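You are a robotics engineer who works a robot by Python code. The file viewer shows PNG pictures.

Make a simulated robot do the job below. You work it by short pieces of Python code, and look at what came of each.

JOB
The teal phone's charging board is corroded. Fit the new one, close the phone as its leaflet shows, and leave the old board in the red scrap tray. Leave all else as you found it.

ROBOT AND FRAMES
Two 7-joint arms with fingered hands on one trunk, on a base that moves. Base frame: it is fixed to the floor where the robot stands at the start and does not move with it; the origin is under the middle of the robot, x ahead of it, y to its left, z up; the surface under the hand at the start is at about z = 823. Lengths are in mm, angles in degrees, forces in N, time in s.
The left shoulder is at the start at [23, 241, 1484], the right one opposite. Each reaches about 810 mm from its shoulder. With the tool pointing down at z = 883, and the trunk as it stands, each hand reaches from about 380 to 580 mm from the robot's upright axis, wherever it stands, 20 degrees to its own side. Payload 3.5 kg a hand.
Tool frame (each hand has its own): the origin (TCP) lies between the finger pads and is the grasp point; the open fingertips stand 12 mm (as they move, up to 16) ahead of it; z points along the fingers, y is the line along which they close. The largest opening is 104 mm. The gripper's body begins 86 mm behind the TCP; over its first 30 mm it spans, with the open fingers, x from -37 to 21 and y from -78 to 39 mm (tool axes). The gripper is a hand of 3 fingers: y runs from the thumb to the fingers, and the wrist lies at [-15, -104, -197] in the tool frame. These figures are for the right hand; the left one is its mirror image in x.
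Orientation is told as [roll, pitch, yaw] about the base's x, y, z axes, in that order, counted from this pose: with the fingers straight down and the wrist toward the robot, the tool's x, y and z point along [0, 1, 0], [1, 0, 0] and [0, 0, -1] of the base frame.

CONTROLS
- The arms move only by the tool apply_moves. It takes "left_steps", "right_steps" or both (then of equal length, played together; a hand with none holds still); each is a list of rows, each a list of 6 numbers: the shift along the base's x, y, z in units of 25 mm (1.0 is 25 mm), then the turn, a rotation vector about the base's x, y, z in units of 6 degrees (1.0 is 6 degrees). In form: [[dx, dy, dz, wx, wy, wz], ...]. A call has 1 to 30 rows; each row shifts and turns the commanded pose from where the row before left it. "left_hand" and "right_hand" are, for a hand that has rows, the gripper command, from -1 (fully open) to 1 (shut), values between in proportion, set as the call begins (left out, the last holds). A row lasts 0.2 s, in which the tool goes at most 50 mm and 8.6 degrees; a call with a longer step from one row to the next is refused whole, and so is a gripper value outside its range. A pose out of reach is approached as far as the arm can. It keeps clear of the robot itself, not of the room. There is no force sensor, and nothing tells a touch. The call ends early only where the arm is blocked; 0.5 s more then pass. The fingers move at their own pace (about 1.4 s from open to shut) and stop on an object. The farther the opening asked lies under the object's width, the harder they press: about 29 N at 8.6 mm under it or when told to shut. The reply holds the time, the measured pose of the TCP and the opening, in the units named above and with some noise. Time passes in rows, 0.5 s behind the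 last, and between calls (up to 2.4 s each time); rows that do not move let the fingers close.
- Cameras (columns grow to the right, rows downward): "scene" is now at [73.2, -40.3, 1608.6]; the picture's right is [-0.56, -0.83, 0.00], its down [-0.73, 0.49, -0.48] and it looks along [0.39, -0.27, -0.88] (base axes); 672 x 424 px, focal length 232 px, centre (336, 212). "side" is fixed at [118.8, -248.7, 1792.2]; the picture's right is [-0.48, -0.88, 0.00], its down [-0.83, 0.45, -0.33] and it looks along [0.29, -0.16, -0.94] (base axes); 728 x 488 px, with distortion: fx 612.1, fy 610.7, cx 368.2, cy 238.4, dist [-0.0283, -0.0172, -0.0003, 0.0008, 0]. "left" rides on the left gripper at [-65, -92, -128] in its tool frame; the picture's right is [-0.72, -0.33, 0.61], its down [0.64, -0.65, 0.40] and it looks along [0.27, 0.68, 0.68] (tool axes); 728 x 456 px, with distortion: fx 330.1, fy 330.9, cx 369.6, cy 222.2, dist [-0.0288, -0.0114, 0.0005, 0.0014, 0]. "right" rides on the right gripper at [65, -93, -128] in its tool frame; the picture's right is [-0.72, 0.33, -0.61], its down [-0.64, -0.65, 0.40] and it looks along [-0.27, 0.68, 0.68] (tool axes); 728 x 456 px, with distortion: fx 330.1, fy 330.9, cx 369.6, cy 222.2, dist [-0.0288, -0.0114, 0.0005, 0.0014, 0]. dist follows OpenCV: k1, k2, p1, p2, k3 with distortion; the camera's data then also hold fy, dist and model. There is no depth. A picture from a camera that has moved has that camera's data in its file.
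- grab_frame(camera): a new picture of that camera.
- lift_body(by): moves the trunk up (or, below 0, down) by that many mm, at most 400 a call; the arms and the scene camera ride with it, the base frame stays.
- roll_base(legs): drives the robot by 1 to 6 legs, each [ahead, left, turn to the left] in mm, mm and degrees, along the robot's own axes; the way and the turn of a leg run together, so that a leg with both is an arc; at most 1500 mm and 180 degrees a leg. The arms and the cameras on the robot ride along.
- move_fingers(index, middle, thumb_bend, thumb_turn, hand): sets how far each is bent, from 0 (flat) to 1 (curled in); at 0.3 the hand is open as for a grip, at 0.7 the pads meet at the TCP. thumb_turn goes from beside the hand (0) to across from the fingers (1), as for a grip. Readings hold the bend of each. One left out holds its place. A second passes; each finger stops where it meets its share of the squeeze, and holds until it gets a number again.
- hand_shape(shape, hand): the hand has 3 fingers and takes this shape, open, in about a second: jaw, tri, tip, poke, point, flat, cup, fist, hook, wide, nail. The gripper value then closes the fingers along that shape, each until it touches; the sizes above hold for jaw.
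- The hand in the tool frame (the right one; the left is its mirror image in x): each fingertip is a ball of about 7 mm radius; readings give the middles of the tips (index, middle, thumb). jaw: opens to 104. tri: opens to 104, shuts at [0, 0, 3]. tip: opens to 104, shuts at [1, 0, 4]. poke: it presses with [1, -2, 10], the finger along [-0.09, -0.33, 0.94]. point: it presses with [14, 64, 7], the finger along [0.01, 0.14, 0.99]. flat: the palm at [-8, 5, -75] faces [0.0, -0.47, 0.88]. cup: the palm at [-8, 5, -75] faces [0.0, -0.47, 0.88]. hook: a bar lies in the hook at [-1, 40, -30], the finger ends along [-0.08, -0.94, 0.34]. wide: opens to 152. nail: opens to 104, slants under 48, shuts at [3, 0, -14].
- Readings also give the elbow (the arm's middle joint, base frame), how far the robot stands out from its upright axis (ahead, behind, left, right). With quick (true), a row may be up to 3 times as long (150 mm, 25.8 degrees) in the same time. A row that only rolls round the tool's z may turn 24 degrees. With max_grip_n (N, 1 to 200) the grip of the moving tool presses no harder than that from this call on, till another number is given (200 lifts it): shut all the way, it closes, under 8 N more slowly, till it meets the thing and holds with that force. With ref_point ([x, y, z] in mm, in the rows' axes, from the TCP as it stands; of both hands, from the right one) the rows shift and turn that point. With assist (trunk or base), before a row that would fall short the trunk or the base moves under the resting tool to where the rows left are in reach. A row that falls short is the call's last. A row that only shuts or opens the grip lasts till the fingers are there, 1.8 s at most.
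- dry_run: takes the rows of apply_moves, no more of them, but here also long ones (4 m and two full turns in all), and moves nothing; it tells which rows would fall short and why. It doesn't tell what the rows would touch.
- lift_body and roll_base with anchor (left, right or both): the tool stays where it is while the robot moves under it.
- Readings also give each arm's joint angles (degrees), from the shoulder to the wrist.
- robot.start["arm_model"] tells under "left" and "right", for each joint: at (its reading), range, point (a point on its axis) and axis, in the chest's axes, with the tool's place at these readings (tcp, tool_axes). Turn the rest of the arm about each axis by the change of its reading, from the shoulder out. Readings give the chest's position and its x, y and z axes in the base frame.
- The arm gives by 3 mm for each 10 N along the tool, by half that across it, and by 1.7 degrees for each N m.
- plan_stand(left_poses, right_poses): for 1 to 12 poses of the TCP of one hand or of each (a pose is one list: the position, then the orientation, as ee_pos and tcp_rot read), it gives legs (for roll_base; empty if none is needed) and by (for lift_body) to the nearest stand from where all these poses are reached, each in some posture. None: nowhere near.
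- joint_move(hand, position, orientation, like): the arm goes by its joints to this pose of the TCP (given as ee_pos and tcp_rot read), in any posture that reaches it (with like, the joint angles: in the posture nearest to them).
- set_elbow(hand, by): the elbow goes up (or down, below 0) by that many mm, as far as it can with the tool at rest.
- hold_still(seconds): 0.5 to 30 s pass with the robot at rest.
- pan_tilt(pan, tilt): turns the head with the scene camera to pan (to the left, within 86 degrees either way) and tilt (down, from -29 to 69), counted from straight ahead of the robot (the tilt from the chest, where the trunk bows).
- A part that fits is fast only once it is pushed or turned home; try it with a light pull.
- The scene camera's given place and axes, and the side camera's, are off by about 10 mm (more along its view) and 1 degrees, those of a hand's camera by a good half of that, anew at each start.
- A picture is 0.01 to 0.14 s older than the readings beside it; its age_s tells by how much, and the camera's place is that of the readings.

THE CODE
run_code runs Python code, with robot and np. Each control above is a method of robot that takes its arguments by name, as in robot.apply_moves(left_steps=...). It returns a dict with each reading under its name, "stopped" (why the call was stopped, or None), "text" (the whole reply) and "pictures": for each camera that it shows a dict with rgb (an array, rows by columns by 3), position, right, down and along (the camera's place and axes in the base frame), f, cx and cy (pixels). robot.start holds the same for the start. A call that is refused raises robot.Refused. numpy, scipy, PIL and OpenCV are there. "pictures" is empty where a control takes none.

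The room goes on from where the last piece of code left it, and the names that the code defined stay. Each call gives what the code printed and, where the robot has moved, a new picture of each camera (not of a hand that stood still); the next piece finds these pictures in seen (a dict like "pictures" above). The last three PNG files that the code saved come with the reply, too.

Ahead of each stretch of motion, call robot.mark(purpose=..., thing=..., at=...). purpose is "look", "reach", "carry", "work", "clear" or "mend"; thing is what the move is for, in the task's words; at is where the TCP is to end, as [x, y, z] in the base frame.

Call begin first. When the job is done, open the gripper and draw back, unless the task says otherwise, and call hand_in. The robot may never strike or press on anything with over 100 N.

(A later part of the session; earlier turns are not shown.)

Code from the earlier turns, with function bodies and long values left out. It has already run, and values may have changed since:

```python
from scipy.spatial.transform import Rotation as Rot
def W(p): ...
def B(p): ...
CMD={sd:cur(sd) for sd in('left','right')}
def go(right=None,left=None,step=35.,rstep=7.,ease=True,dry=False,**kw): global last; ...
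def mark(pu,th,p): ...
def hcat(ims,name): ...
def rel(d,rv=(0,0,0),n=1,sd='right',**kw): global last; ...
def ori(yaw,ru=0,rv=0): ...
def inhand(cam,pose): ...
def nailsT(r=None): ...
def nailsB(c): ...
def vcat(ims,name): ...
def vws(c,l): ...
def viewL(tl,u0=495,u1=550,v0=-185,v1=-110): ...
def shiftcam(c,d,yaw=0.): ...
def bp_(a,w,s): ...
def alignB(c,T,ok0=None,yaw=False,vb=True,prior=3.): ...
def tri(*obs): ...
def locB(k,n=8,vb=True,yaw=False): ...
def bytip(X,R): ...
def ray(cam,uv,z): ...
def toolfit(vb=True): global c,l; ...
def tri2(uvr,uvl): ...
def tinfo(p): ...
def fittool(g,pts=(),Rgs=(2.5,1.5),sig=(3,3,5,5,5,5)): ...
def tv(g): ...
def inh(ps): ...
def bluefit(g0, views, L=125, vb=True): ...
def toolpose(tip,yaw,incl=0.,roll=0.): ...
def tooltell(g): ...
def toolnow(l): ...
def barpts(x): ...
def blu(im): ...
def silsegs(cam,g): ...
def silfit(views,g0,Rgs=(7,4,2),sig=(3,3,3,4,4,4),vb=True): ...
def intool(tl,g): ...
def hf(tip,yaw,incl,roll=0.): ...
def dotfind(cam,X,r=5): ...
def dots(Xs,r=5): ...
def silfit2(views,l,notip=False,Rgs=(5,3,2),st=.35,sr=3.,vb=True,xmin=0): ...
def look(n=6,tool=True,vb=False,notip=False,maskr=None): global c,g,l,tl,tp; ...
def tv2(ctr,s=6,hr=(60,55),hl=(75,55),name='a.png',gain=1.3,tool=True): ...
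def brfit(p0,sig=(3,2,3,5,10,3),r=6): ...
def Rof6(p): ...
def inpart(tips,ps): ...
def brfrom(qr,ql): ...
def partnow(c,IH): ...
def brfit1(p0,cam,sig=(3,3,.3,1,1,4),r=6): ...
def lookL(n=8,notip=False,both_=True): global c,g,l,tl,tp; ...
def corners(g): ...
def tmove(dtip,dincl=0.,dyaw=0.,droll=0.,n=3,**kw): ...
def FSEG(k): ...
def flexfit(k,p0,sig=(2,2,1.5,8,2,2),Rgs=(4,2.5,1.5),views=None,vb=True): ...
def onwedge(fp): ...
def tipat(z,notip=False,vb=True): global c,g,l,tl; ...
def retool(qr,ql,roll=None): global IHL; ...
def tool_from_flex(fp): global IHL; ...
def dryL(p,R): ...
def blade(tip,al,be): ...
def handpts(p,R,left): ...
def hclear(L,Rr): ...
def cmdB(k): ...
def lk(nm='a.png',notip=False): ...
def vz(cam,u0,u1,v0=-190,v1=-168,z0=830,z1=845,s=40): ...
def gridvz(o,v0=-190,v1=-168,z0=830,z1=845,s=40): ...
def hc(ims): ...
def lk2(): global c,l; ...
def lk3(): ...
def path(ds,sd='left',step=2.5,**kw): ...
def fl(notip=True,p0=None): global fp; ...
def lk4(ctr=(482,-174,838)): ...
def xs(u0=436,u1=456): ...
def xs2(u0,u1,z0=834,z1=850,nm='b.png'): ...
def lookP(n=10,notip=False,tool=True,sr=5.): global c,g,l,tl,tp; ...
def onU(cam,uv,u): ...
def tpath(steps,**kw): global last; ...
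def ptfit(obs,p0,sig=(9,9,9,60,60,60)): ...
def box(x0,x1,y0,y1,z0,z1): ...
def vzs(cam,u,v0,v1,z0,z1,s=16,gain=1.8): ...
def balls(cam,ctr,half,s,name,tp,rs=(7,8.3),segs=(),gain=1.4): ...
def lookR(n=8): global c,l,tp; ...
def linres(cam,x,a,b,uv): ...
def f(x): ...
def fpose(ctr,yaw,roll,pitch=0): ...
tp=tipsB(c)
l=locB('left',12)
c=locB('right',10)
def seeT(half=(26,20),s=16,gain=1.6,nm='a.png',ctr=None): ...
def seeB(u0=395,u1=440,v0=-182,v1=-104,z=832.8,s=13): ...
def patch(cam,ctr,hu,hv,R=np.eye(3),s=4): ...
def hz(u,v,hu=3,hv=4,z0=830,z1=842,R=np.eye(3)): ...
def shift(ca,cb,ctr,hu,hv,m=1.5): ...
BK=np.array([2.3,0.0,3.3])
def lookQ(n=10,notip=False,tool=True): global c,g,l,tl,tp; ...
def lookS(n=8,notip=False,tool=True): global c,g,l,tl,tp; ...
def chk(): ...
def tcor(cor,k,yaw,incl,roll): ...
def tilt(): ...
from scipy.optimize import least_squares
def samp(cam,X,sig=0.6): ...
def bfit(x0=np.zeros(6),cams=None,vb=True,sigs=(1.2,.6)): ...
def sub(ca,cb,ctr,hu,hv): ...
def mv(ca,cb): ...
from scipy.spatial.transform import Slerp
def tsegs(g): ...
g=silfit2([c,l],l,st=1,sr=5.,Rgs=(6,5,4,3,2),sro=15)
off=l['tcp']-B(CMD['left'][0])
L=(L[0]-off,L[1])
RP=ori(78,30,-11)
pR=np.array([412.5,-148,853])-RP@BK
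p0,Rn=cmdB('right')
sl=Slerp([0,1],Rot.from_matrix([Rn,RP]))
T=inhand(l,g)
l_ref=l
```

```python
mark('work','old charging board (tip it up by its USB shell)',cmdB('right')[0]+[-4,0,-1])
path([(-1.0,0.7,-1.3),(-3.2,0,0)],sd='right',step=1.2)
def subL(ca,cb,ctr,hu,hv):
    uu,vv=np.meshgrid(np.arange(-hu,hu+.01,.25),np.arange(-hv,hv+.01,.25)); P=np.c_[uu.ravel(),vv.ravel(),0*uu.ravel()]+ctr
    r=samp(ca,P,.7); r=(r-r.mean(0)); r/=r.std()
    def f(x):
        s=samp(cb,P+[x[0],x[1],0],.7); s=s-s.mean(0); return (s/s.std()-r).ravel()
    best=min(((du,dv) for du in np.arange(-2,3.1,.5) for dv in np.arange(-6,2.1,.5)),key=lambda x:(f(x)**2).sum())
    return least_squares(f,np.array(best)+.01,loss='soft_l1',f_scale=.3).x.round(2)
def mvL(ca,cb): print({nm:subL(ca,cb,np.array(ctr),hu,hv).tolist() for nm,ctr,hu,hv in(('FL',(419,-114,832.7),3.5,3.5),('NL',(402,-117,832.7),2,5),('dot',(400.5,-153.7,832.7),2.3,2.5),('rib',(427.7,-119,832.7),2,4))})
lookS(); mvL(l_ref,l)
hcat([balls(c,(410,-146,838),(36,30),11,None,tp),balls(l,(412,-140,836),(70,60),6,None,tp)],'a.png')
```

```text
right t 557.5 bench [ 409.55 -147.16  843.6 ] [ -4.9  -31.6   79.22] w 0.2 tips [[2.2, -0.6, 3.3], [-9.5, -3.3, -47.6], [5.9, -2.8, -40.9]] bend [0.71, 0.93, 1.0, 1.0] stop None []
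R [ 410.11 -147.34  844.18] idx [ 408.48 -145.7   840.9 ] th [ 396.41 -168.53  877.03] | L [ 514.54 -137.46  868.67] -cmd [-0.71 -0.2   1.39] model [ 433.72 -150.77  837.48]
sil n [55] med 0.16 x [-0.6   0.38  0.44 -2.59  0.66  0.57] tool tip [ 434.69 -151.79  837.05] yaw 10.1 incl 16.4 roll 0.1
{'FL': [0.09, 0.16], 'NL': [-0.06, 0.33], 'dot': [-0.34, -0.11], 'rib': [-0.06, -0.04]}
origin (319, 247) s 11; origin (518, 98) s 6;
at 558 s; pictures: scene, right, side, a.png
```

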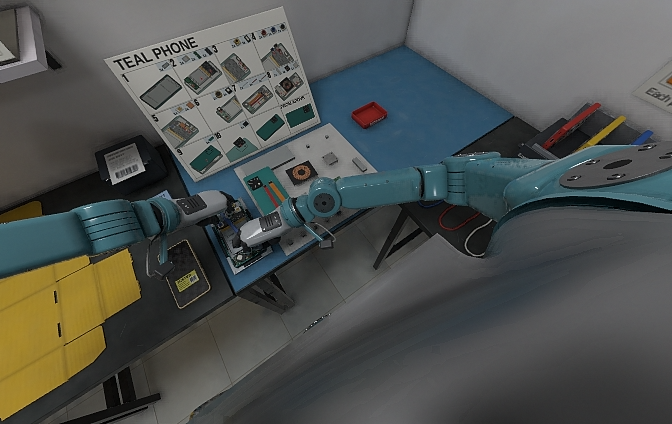

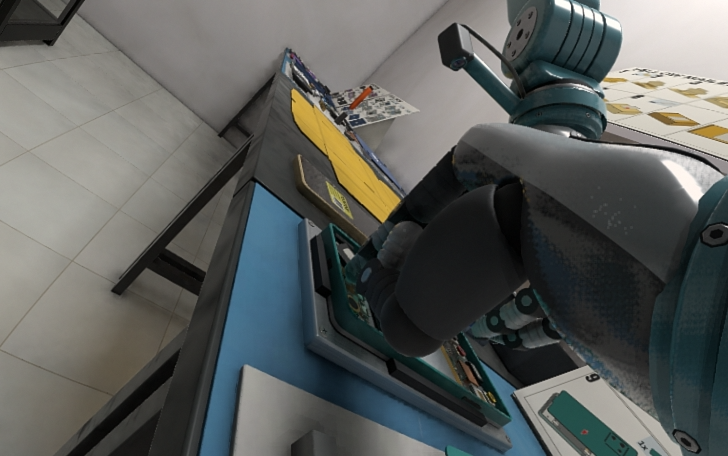

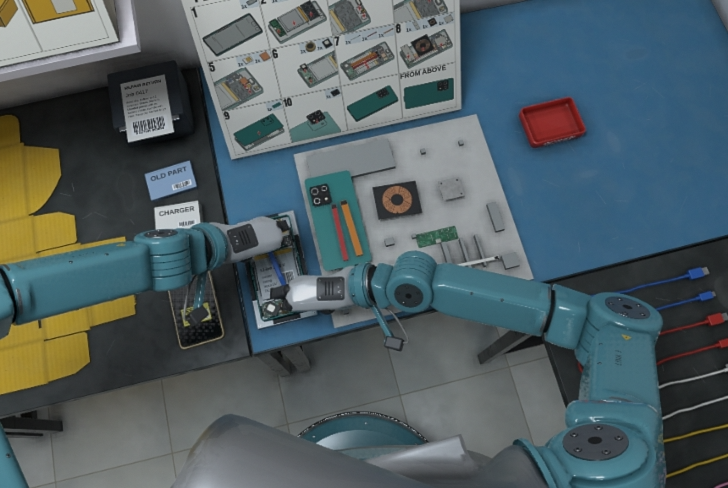

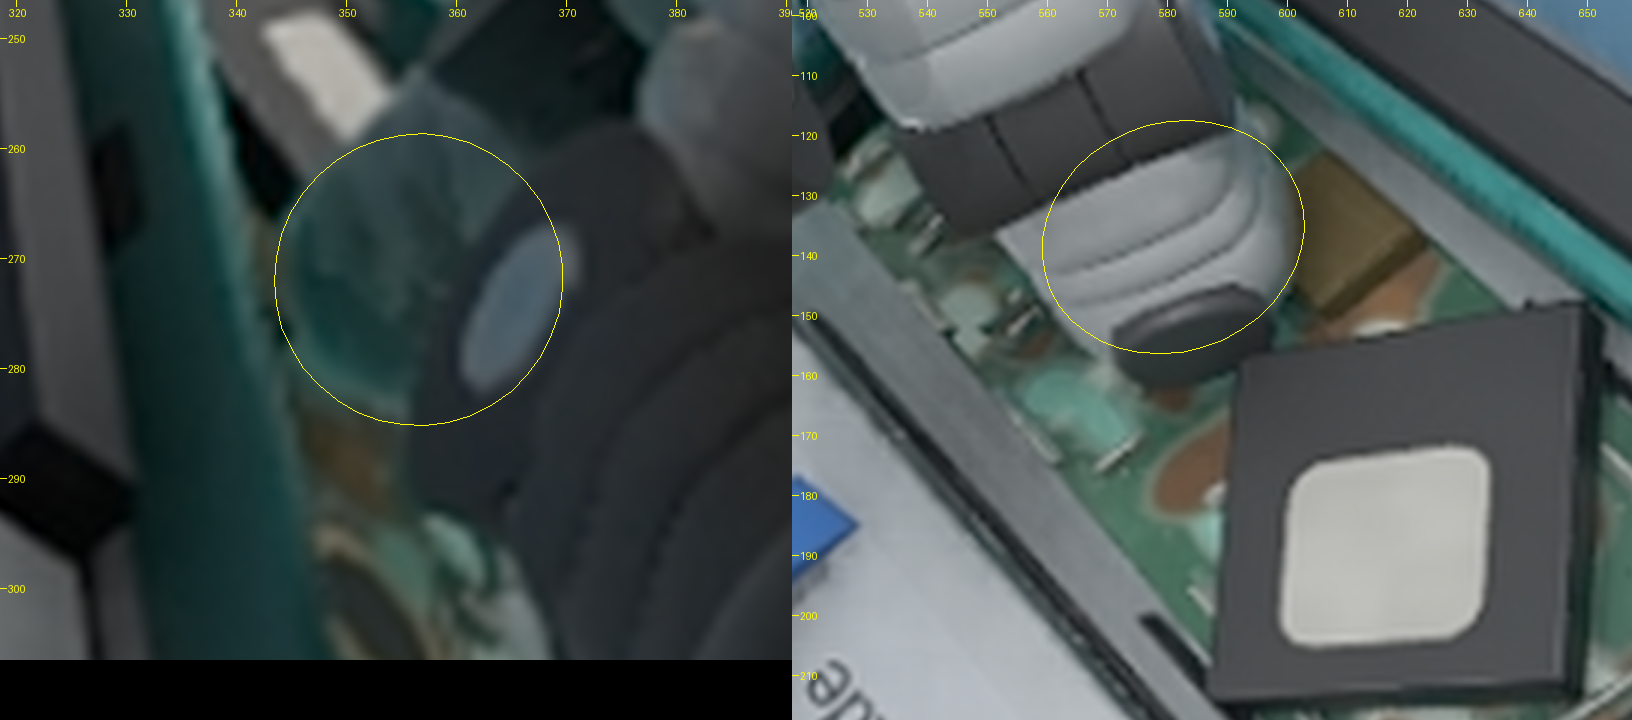

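```python
l_1=l
path([(-1.6,0,-0.4)],sd='right',step=0.8)
lookS(); mvL(l_ref,l)
hcat([balls(c,(410,-146,838),(36,30),11,None,tp),balls(l,(412,-140,836),(70,60),6,None,tp)],'a.png')
```

```text
right t 558.2 bench [ 409.2  -148.19  844.  ] [ -4.9  -31.6   79.22] w 0.2 tips [[2.1, 0.6, 2.7], [-9.5, -3.3, -47.6], [5.9, -2.8, -40.9]] bend [0.71, 0.93, 1.0, 1.0] stop None []
R [ 408.63 -148.3   844.52] idx [ 407.19 -145.98  842.38] th [ 394.91 -169.46  877.38] | L [ 514.54 -137.42  868.66] -cmd [-0.7  -0.16  1.39] model [ 433.72 -150.74  837.47]
sil n [56] med 0.12 x [-0.5   0.39  0.43 -2.98  0.96  0.81] tool tip [ 434.83 -152.15  836.55] yaw 10.4 incl 16.7 roll -0.2
{'FL': [0.07, 0.17], 'NL': [-0.06, 0.36], 'dot': [2.49, -1.51], 'rib': [-0.07, 0.02]}
origin (320, 248) s 11; origin (518, 98) s 6;
at 558 s; pictures: scene, side, a.png
```

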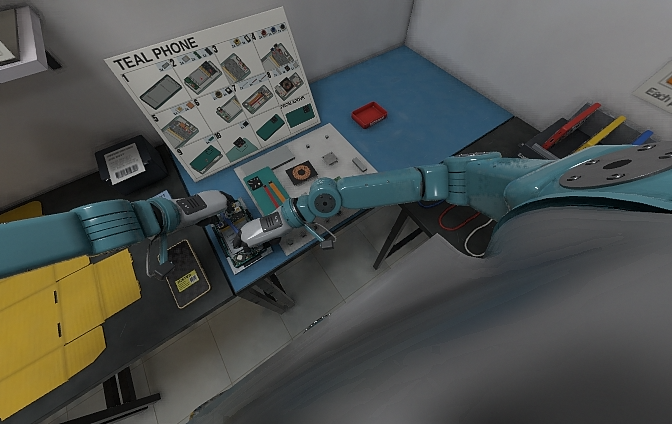

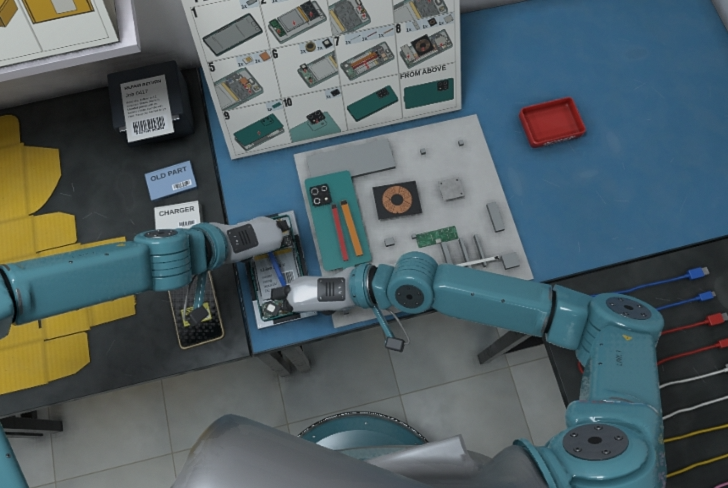

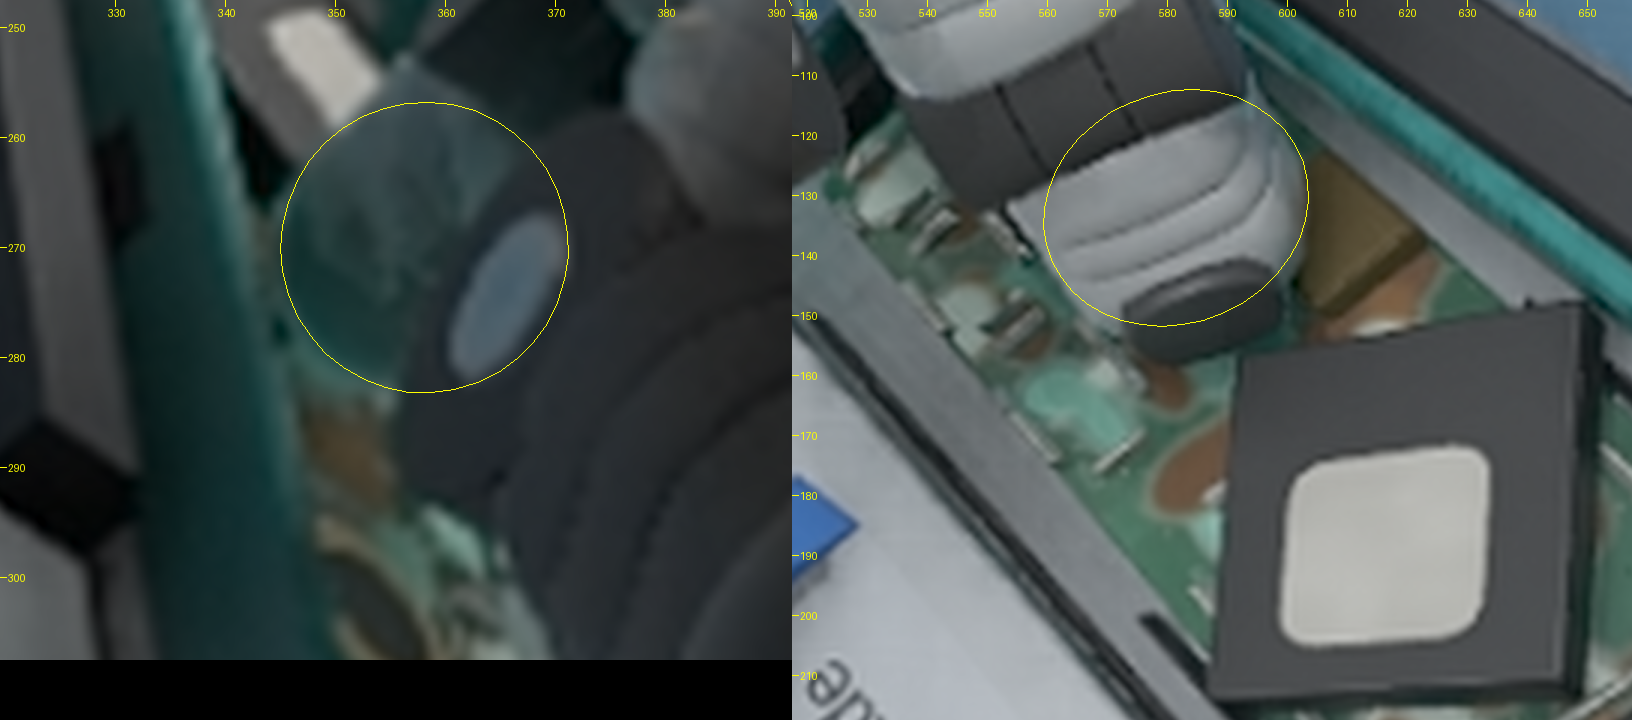

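```python
path([(4.8,0.3,0),(0,0,-1.6)],sd='right',step=1.6)
lookS(tool=False)
path([(-3.4,0,0)],sd='right',step=1.1)
lookS(tool=False); mvL(l_ref,l)
hcat([balls(c,(410,-146,838),(36,30),11,None,tp),balls(l,(412,-140,836),(70,60),6,None,tp)],'a.png')
```

```text
right t 559.4 bench [ 411.75 -148.44  844.3 ] [ -4.9  -31.6   79.22] w 0.2 tips [[2.9, -0.4, 2.6], [-9.5, -3.3, -47.6], [5.9, -2.8, -40.9]] bend [0.71, 0.93, 1.0, 1.0] stop None []
R [ 411.34 -147.71  843.66] idx [ 408.94 -146.09  841.03] th [ 397.65 -168.9   876.51] | L [ 514.51 -137.46  868.7 ] -cmd [-0.74 -0.2   1.42] model [ 433.69 -150.78  837.5 ]
right t 560.7 bench [ 408.89 -147.03  842.7 ] [ -4.9  -31.6   79.22] w 0.2 tips [[2.0, 1.1, 4.0], [-9.5, -3.3, -47.6], [5.9, -2.8, -40.9]] bend [0.71, 0.93, 1.0, 1.0] stop None []
R [ 409.02 -148.4   843.63] idx [ 407.99 -145.03  840.66] th [ 395.37 -169.66  876.45] | L [ 514.59 -137.45  868.64] -cmd [-0.66 -0.19  1.36] model [ 433.77 -150.77  837.45]
{'FL': [0.08, 0.18], 'NL': [-0.07, 0.25], 'dot': [3.34, -0.75], 'rib': [-0.06, 0.03]}
origin (320, 246) s 11; origin (518, 98) s 6;
at 561 s; pictures: scene, side, a.png
```

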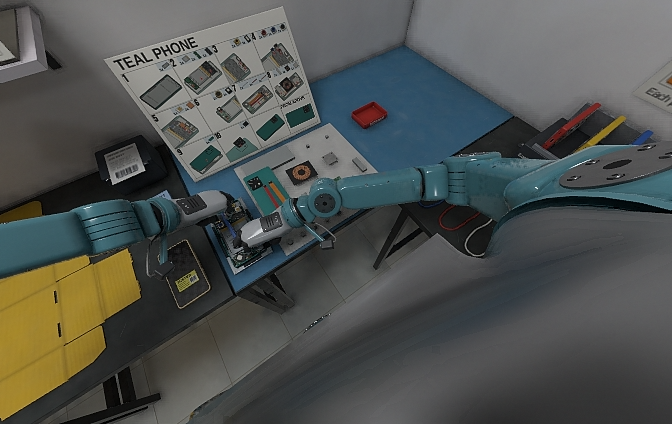

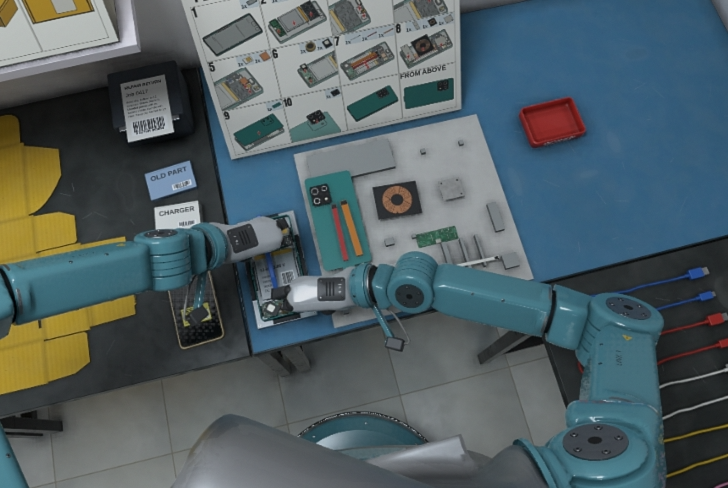

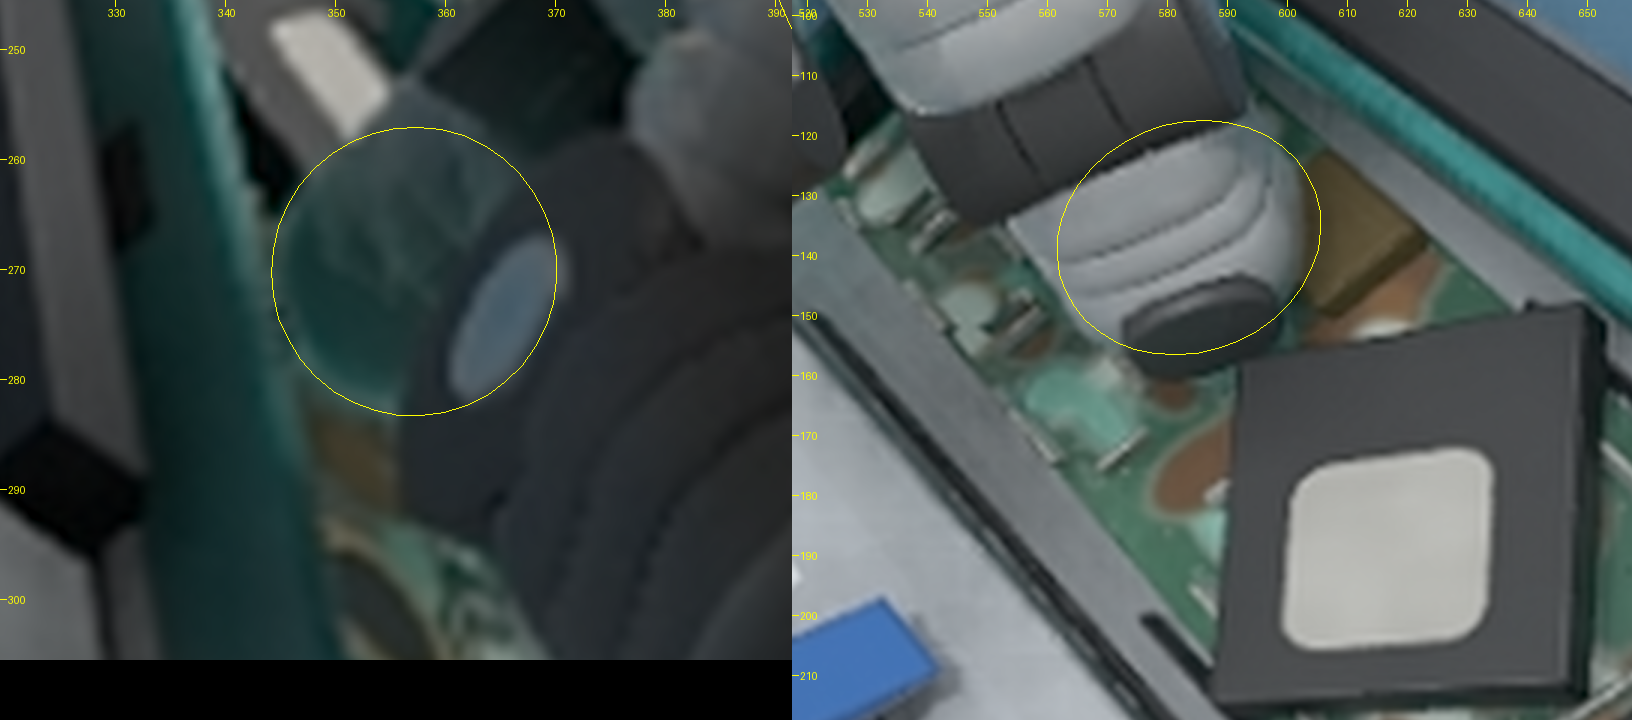

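```python
print(cmdB('right')[0], c['tcp']-cmdB('right')[0])
path([(2.5,-0.3,0.8),(4.5,-0.5,-0.8)],sd='right',step=2.2)
lookS(tool=False); print(c['tcp']-cmdB('right')[0]); mvL(l_ref,l)
hcat([balls(c,(410,-146,838),(36,30),11,None,tp),balls(l,(412,-140,836),(70,60),6,None,tp)],'a.png')
```

```text
[ 408.05 -150.28  844.3 ] [ 0.98  1.88 -0.68]
right t 562.0 bench [ 414.89 -147.82  842.3 ] [ -4.9  -31.6   79.22] w 0.2 tips [[2.1, -0.7, 1.8], [-9.5, -3.3, -47.6], [5.9, -2.8, -40.9]] bend [0.72, 0.93, 1.0, 1.0] stop None []
R [ 414.6  -149.31  843.4 ] idx [ 412.78 -148.52  841.35] th [ 400.95 -170.5   876.27] | L [ 514.51 -137.39  868.8 ] -cmd [-0.74 -0.13  1.52] model [ 433.69 -150.69  837.59]
[-0.45  1.77 -0.91]
{'FL': [0.45, 0.2], 'NL': [0.27, 0.3], 'dot': [0.13, -0.02], 'rib': [-0.05, -0.0]}
origin (313, 240) s 11; origin (518, 98) s 6;
at 562 s; pictures: scene, right, side, a.png
```

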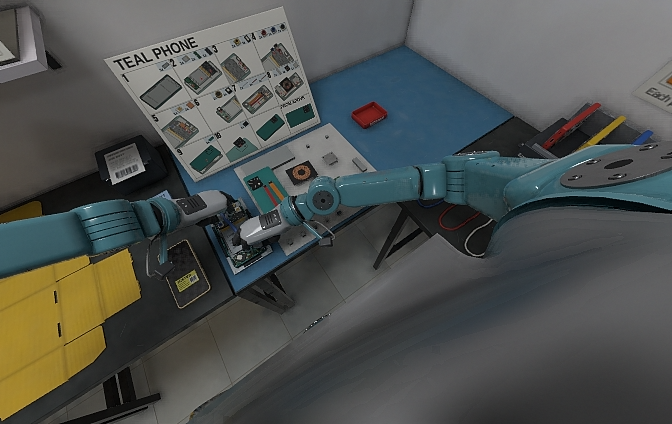

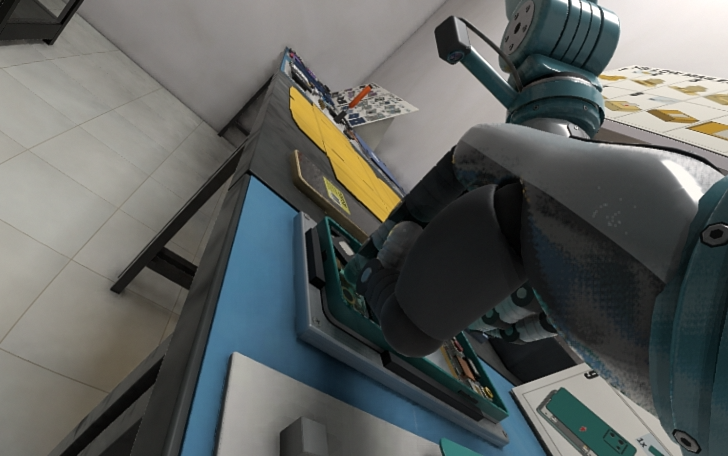

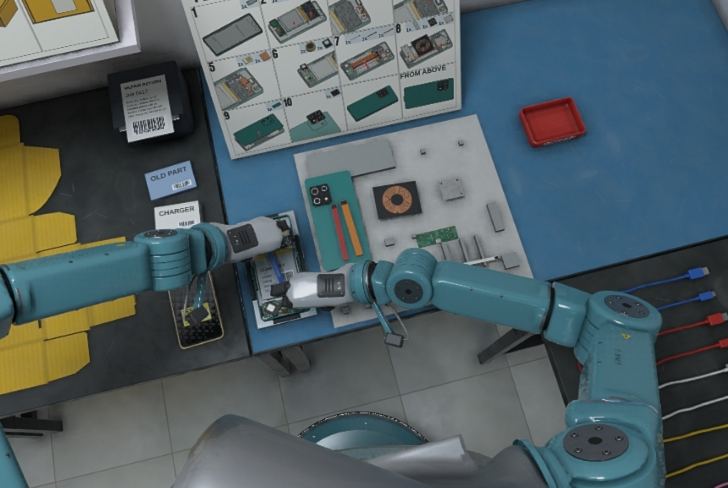

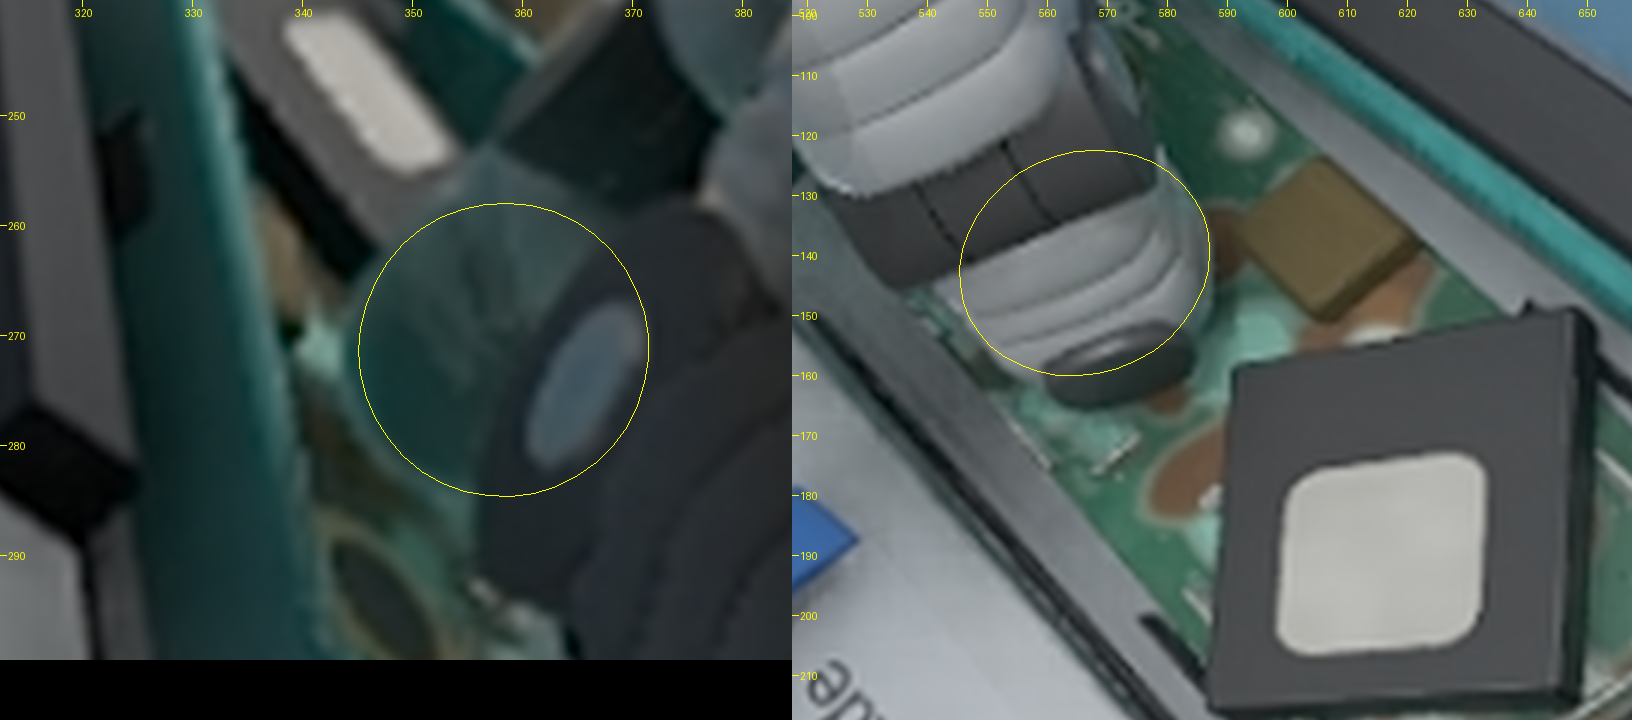

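```python
path([(-1.5,0.3,-1.1),(-4.6,0.3,0)],sd='right',step=1.6)
lookS(tool=False); print(c['tcp']-cmdB('right')[0]); mvL(l_ref,l)
path([(-1.0,0,2.4)],sd='right',step=.6)
lookS(tool=False); print(c['tcp']-cmdB('right')[0]); mvL(l_ref,l)
hcat([balls(c,(410,-146,838),(36,30),11,None,tp),balls(l,(412,-140,836),(70,60),6,None,tp)],'a.png')
```

```text
right t 563.6 bench [ 411.08 -147.07  840.8 ] [ -5.   -31.6   79.32] w 0.2 tips [[2.4, 2.5, 4.0], [-9.5, -3.3, -47.6], [5.9, -2.8, -40.9]] bend [0.7, 0.93, 1.0, 1.0] stop None []
R [ 410.45 -147.41  842.02] idx [ 409.27 -142.77  839.76] th [ 396.65 -168.65  874.79] | L [ 514.7  -137.27  868.61] -cmd [-0.54 -0.01  1.33] model [ 433.87 -150.59  837.44]
[ 1.5   3.07 -1.18]
{'FL': [2.69, 1.44], 'NL': [0.22, 0.62], 'dot': [-0.09, 0.14], 'rib': [-0.1, -0.08]}
right t 565.0 bench [ 410.22 -148.12  843.  ] [ -5.   -31.4   79.02] w 0.2 tips [[3.2, -2.0, 2.0], [-9.5, -3.3, -47.6], [5.9, -2.8, -40.9]] bend [0.71, 0.93, 1.0, 1.0] stop None []
R [ 409.24 -148.45  844.5 ] idx [ 406.19 -148.39  841.52] th [ 395.56 -169.63  877.36] | L [ 514.66 -137.23  868.68] -cmd [-0.58  0.02  1.4 ] model [ 433.84 -150.54  837.49]
[ 1.3   2.03 -1.1 ]
{'FL': [2.85, 1.4], 'NL': [0.26, 0.57], 'dot': [3.23, -0.92], 'rib': [-0.07, -0.04]}
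origin (319, 247) s 11; origin (518, 98) s 6;
at 565 s; pictures: scene, right, side, a.png
```

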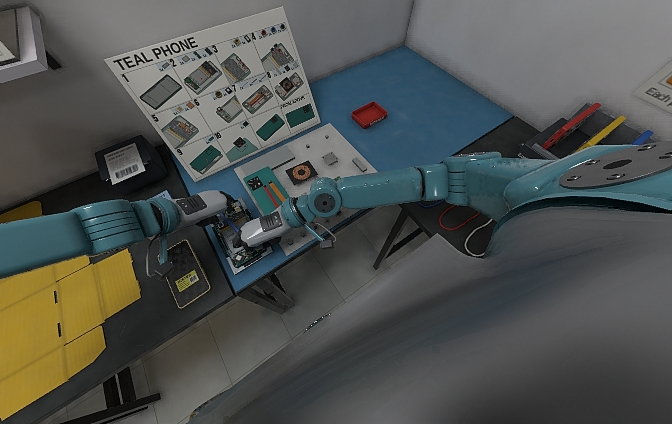

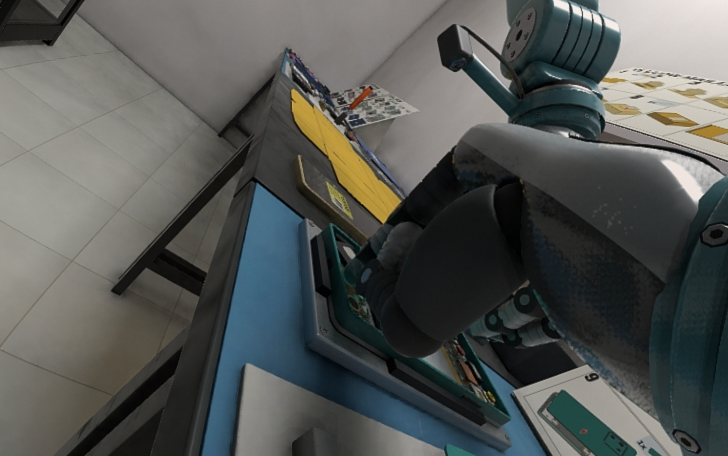

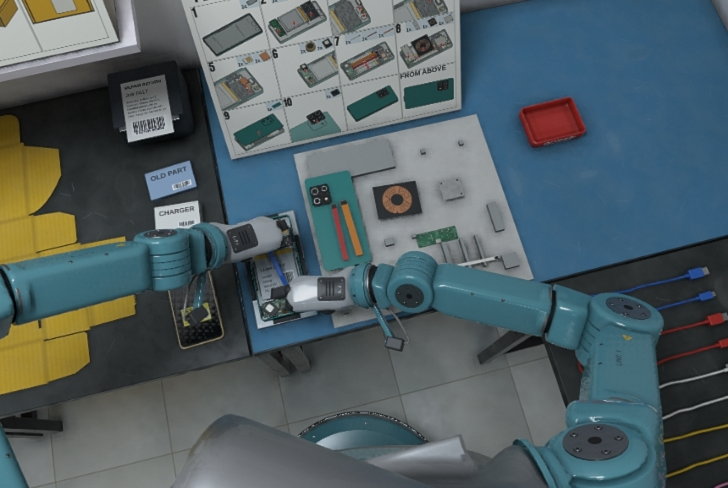

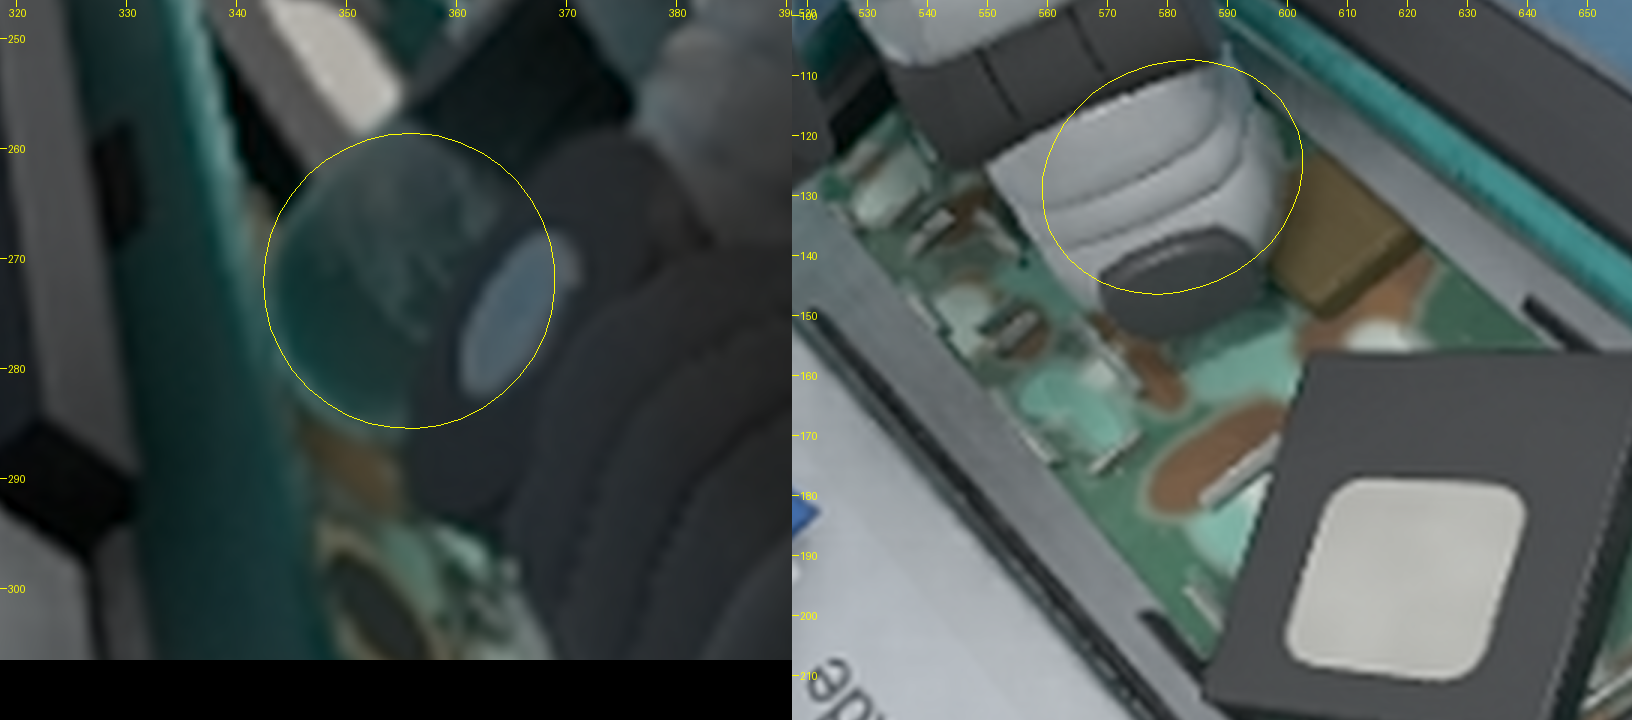

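```python
RF=ori(80,ru=14); pF=np.array([439.,-280,878]); sl=Slerp([0,1],Rot.from_matrix([RP,RF]))
mark('clear','right hand (away from the board)',pF)
go(right=[(cmdB('right')[0]+[3,-3,16],RP),(np.array([422,-200,872.]),sl(.3).as_matrix()),(pF,RF)],step=22,rstep=5)
lookS(); print(corners(g).round(2)); T=inhand(l,g); print('tip',T[0].round(1)); bx=bfit([-.7,0,0,-2,0,0]); seeB(392,440,-184,-102,832.7,12); seeT()
```

```text
right t 567.0 bench [ 438.67 -277.97  876.3 ] [  2.5  -14.1   79.42] w 0.2 tips [[1.6, -0.3, 3.0], [-9.5, -3.3, -47.6], [5.9, -2.8, -40.9]] bend [0.71, 0.93, 1.0, 1.0] stop None []
R [ 438.79 -278.53  877.68] idx [ 437.17 -277.8   874.77] th [ 432.49 -290.31  916.88] | L [ 513.99 -137.15  868.49] -cmd [-1.26  0.11  1.22] model [ 433.18 -150.55  837.3 ]
sil n [46, 54] med 0.16 x [-0.63  0.4   0.24 -1.37  0.31 -3.51] tool tip [ 433.19 -144.99  837.09] yaw 5.9 incl 16.1 roll 0.2
[[ 433.55 -148.53  837.1 ]
 [ 432.82 -141.46  837.08]]
tip [-86.7  -4.9   6. ]
board d [-0.43 -0.37 -0.  ] yaw,roll,pitch [-2.2 -0.1  0. ] rms 0.29
corners NL,FL,FR,NR [[400.4, -108.2, 832.6], [424.4, -109.2, 832.6], [421.6, -179.1, 832.8], [397.7, -178.2, 832.8]] far edge mid [[ 423.2 -138.1  832.7]]
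origin (310, 161) s 16; origin (507, 169) s 16;
at 567 s; pictures: scene, right, side, b.png, a.png
```

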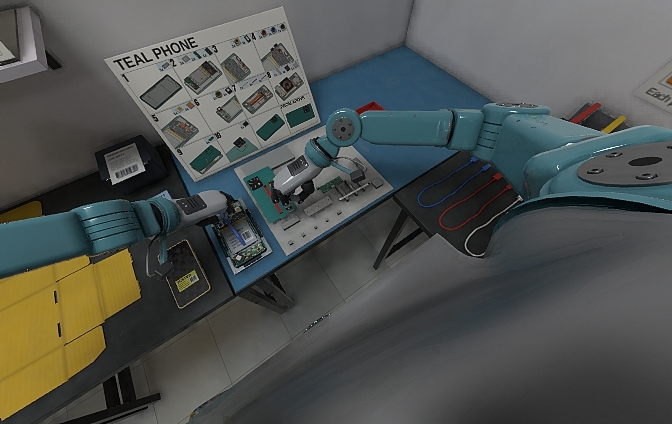

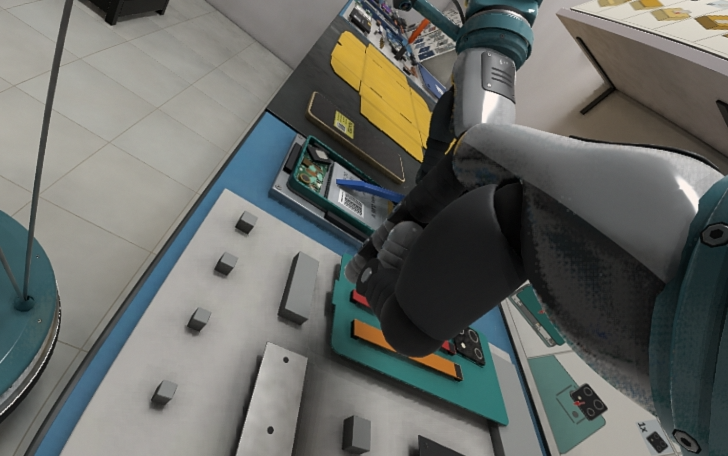

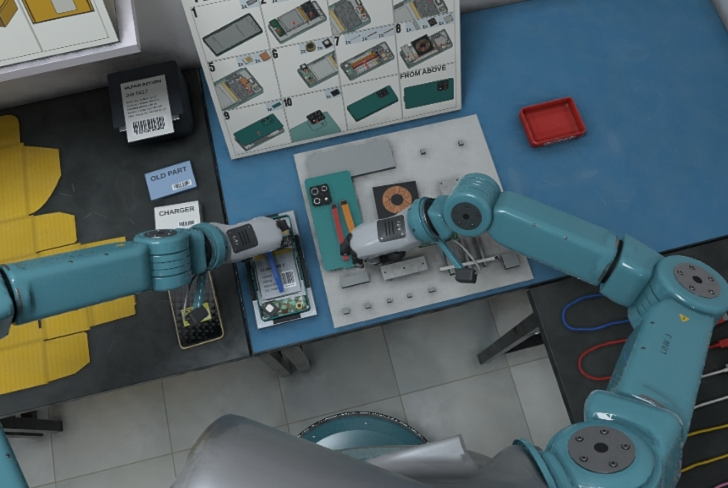

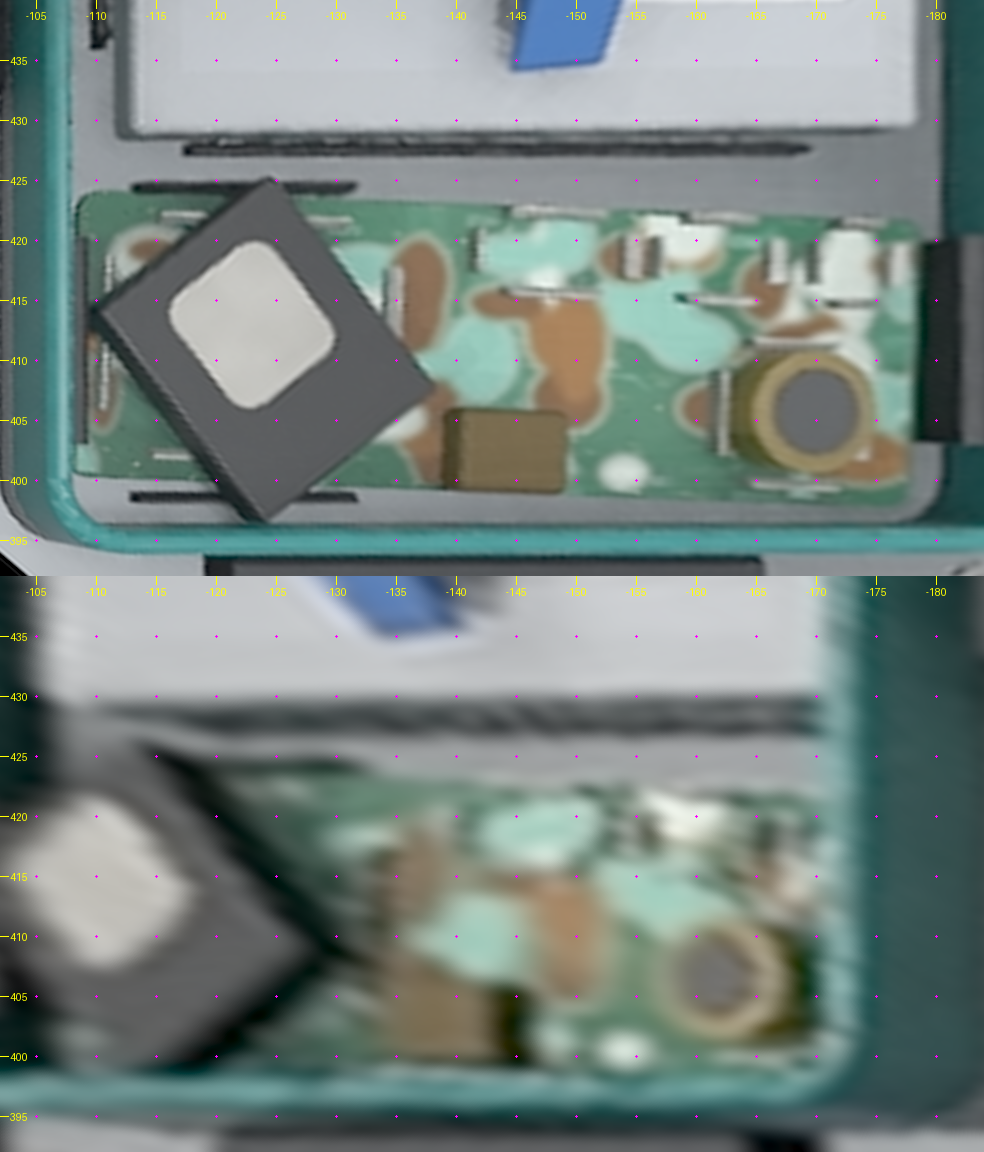

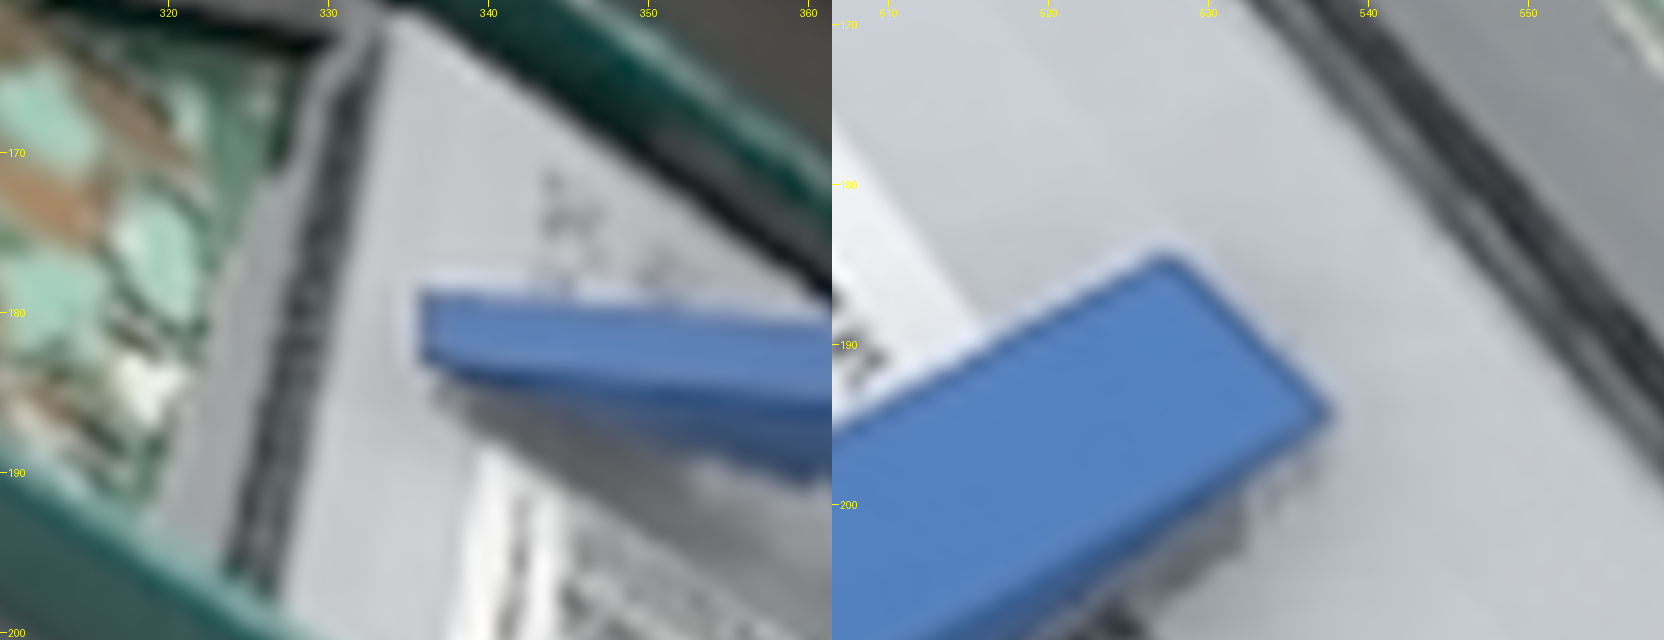

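```python
IHL=inhand(l,g); off=l['tcp']-B(CMD['left'][0])
w1=hf((430,-143,841),10,28,5); w2=hf((425.2,-141.5,837),16,46,12)
mark('work','old charging board (prise its far edge up)',w2[0])
go(left=[(w1[0]-off*.6,w1[1]),(w2[0]-off*.6,w2[1])],step=12,rstep=5,max_grip_n=20)
lookS(); print(corners(g).round(2)); seeT(); T=inhand(l,g); print('tip',T[0].round(1))
```

```text
left t 569.1 bench [ 477.31 -126.45  904.8 ] [ 47.8  -13.3  -84.28] w 0.4 tips [[-6.3, 9.2, 4.9], [11.4, 4.2, 1.9], [-7.0, -4.8, 2.2]] bend [0.67, 0.71, 0.73, 0.99] stop None []
R [ 438.67 -278.18  877.45] idx [ 437.04 -277.46  874.54] th [ 432.34 -289.93  916.66] | L [ 477.56 -126.7   906.01] -cmd [-0.77 -1.25  2.12] model [ 425.11 -142.8   838.44]
sil n [54] med 0.28 x [ 1.33 -1.72  2.87 -6.39  8.65 21.58] tool tip [ 443.24 -172.69  839.02] yaw 49.8 incl 46.3 roll 20.2
[[ 444.76 -175.65  840.25]
 [ 441.72 -169.72  837.8 ]]
origin (318, 184) s 16; origin (467, 155) s 16; tip [-81.5  26.   21.5]
at 569 s; pictures: scene, left, side, a.png
```

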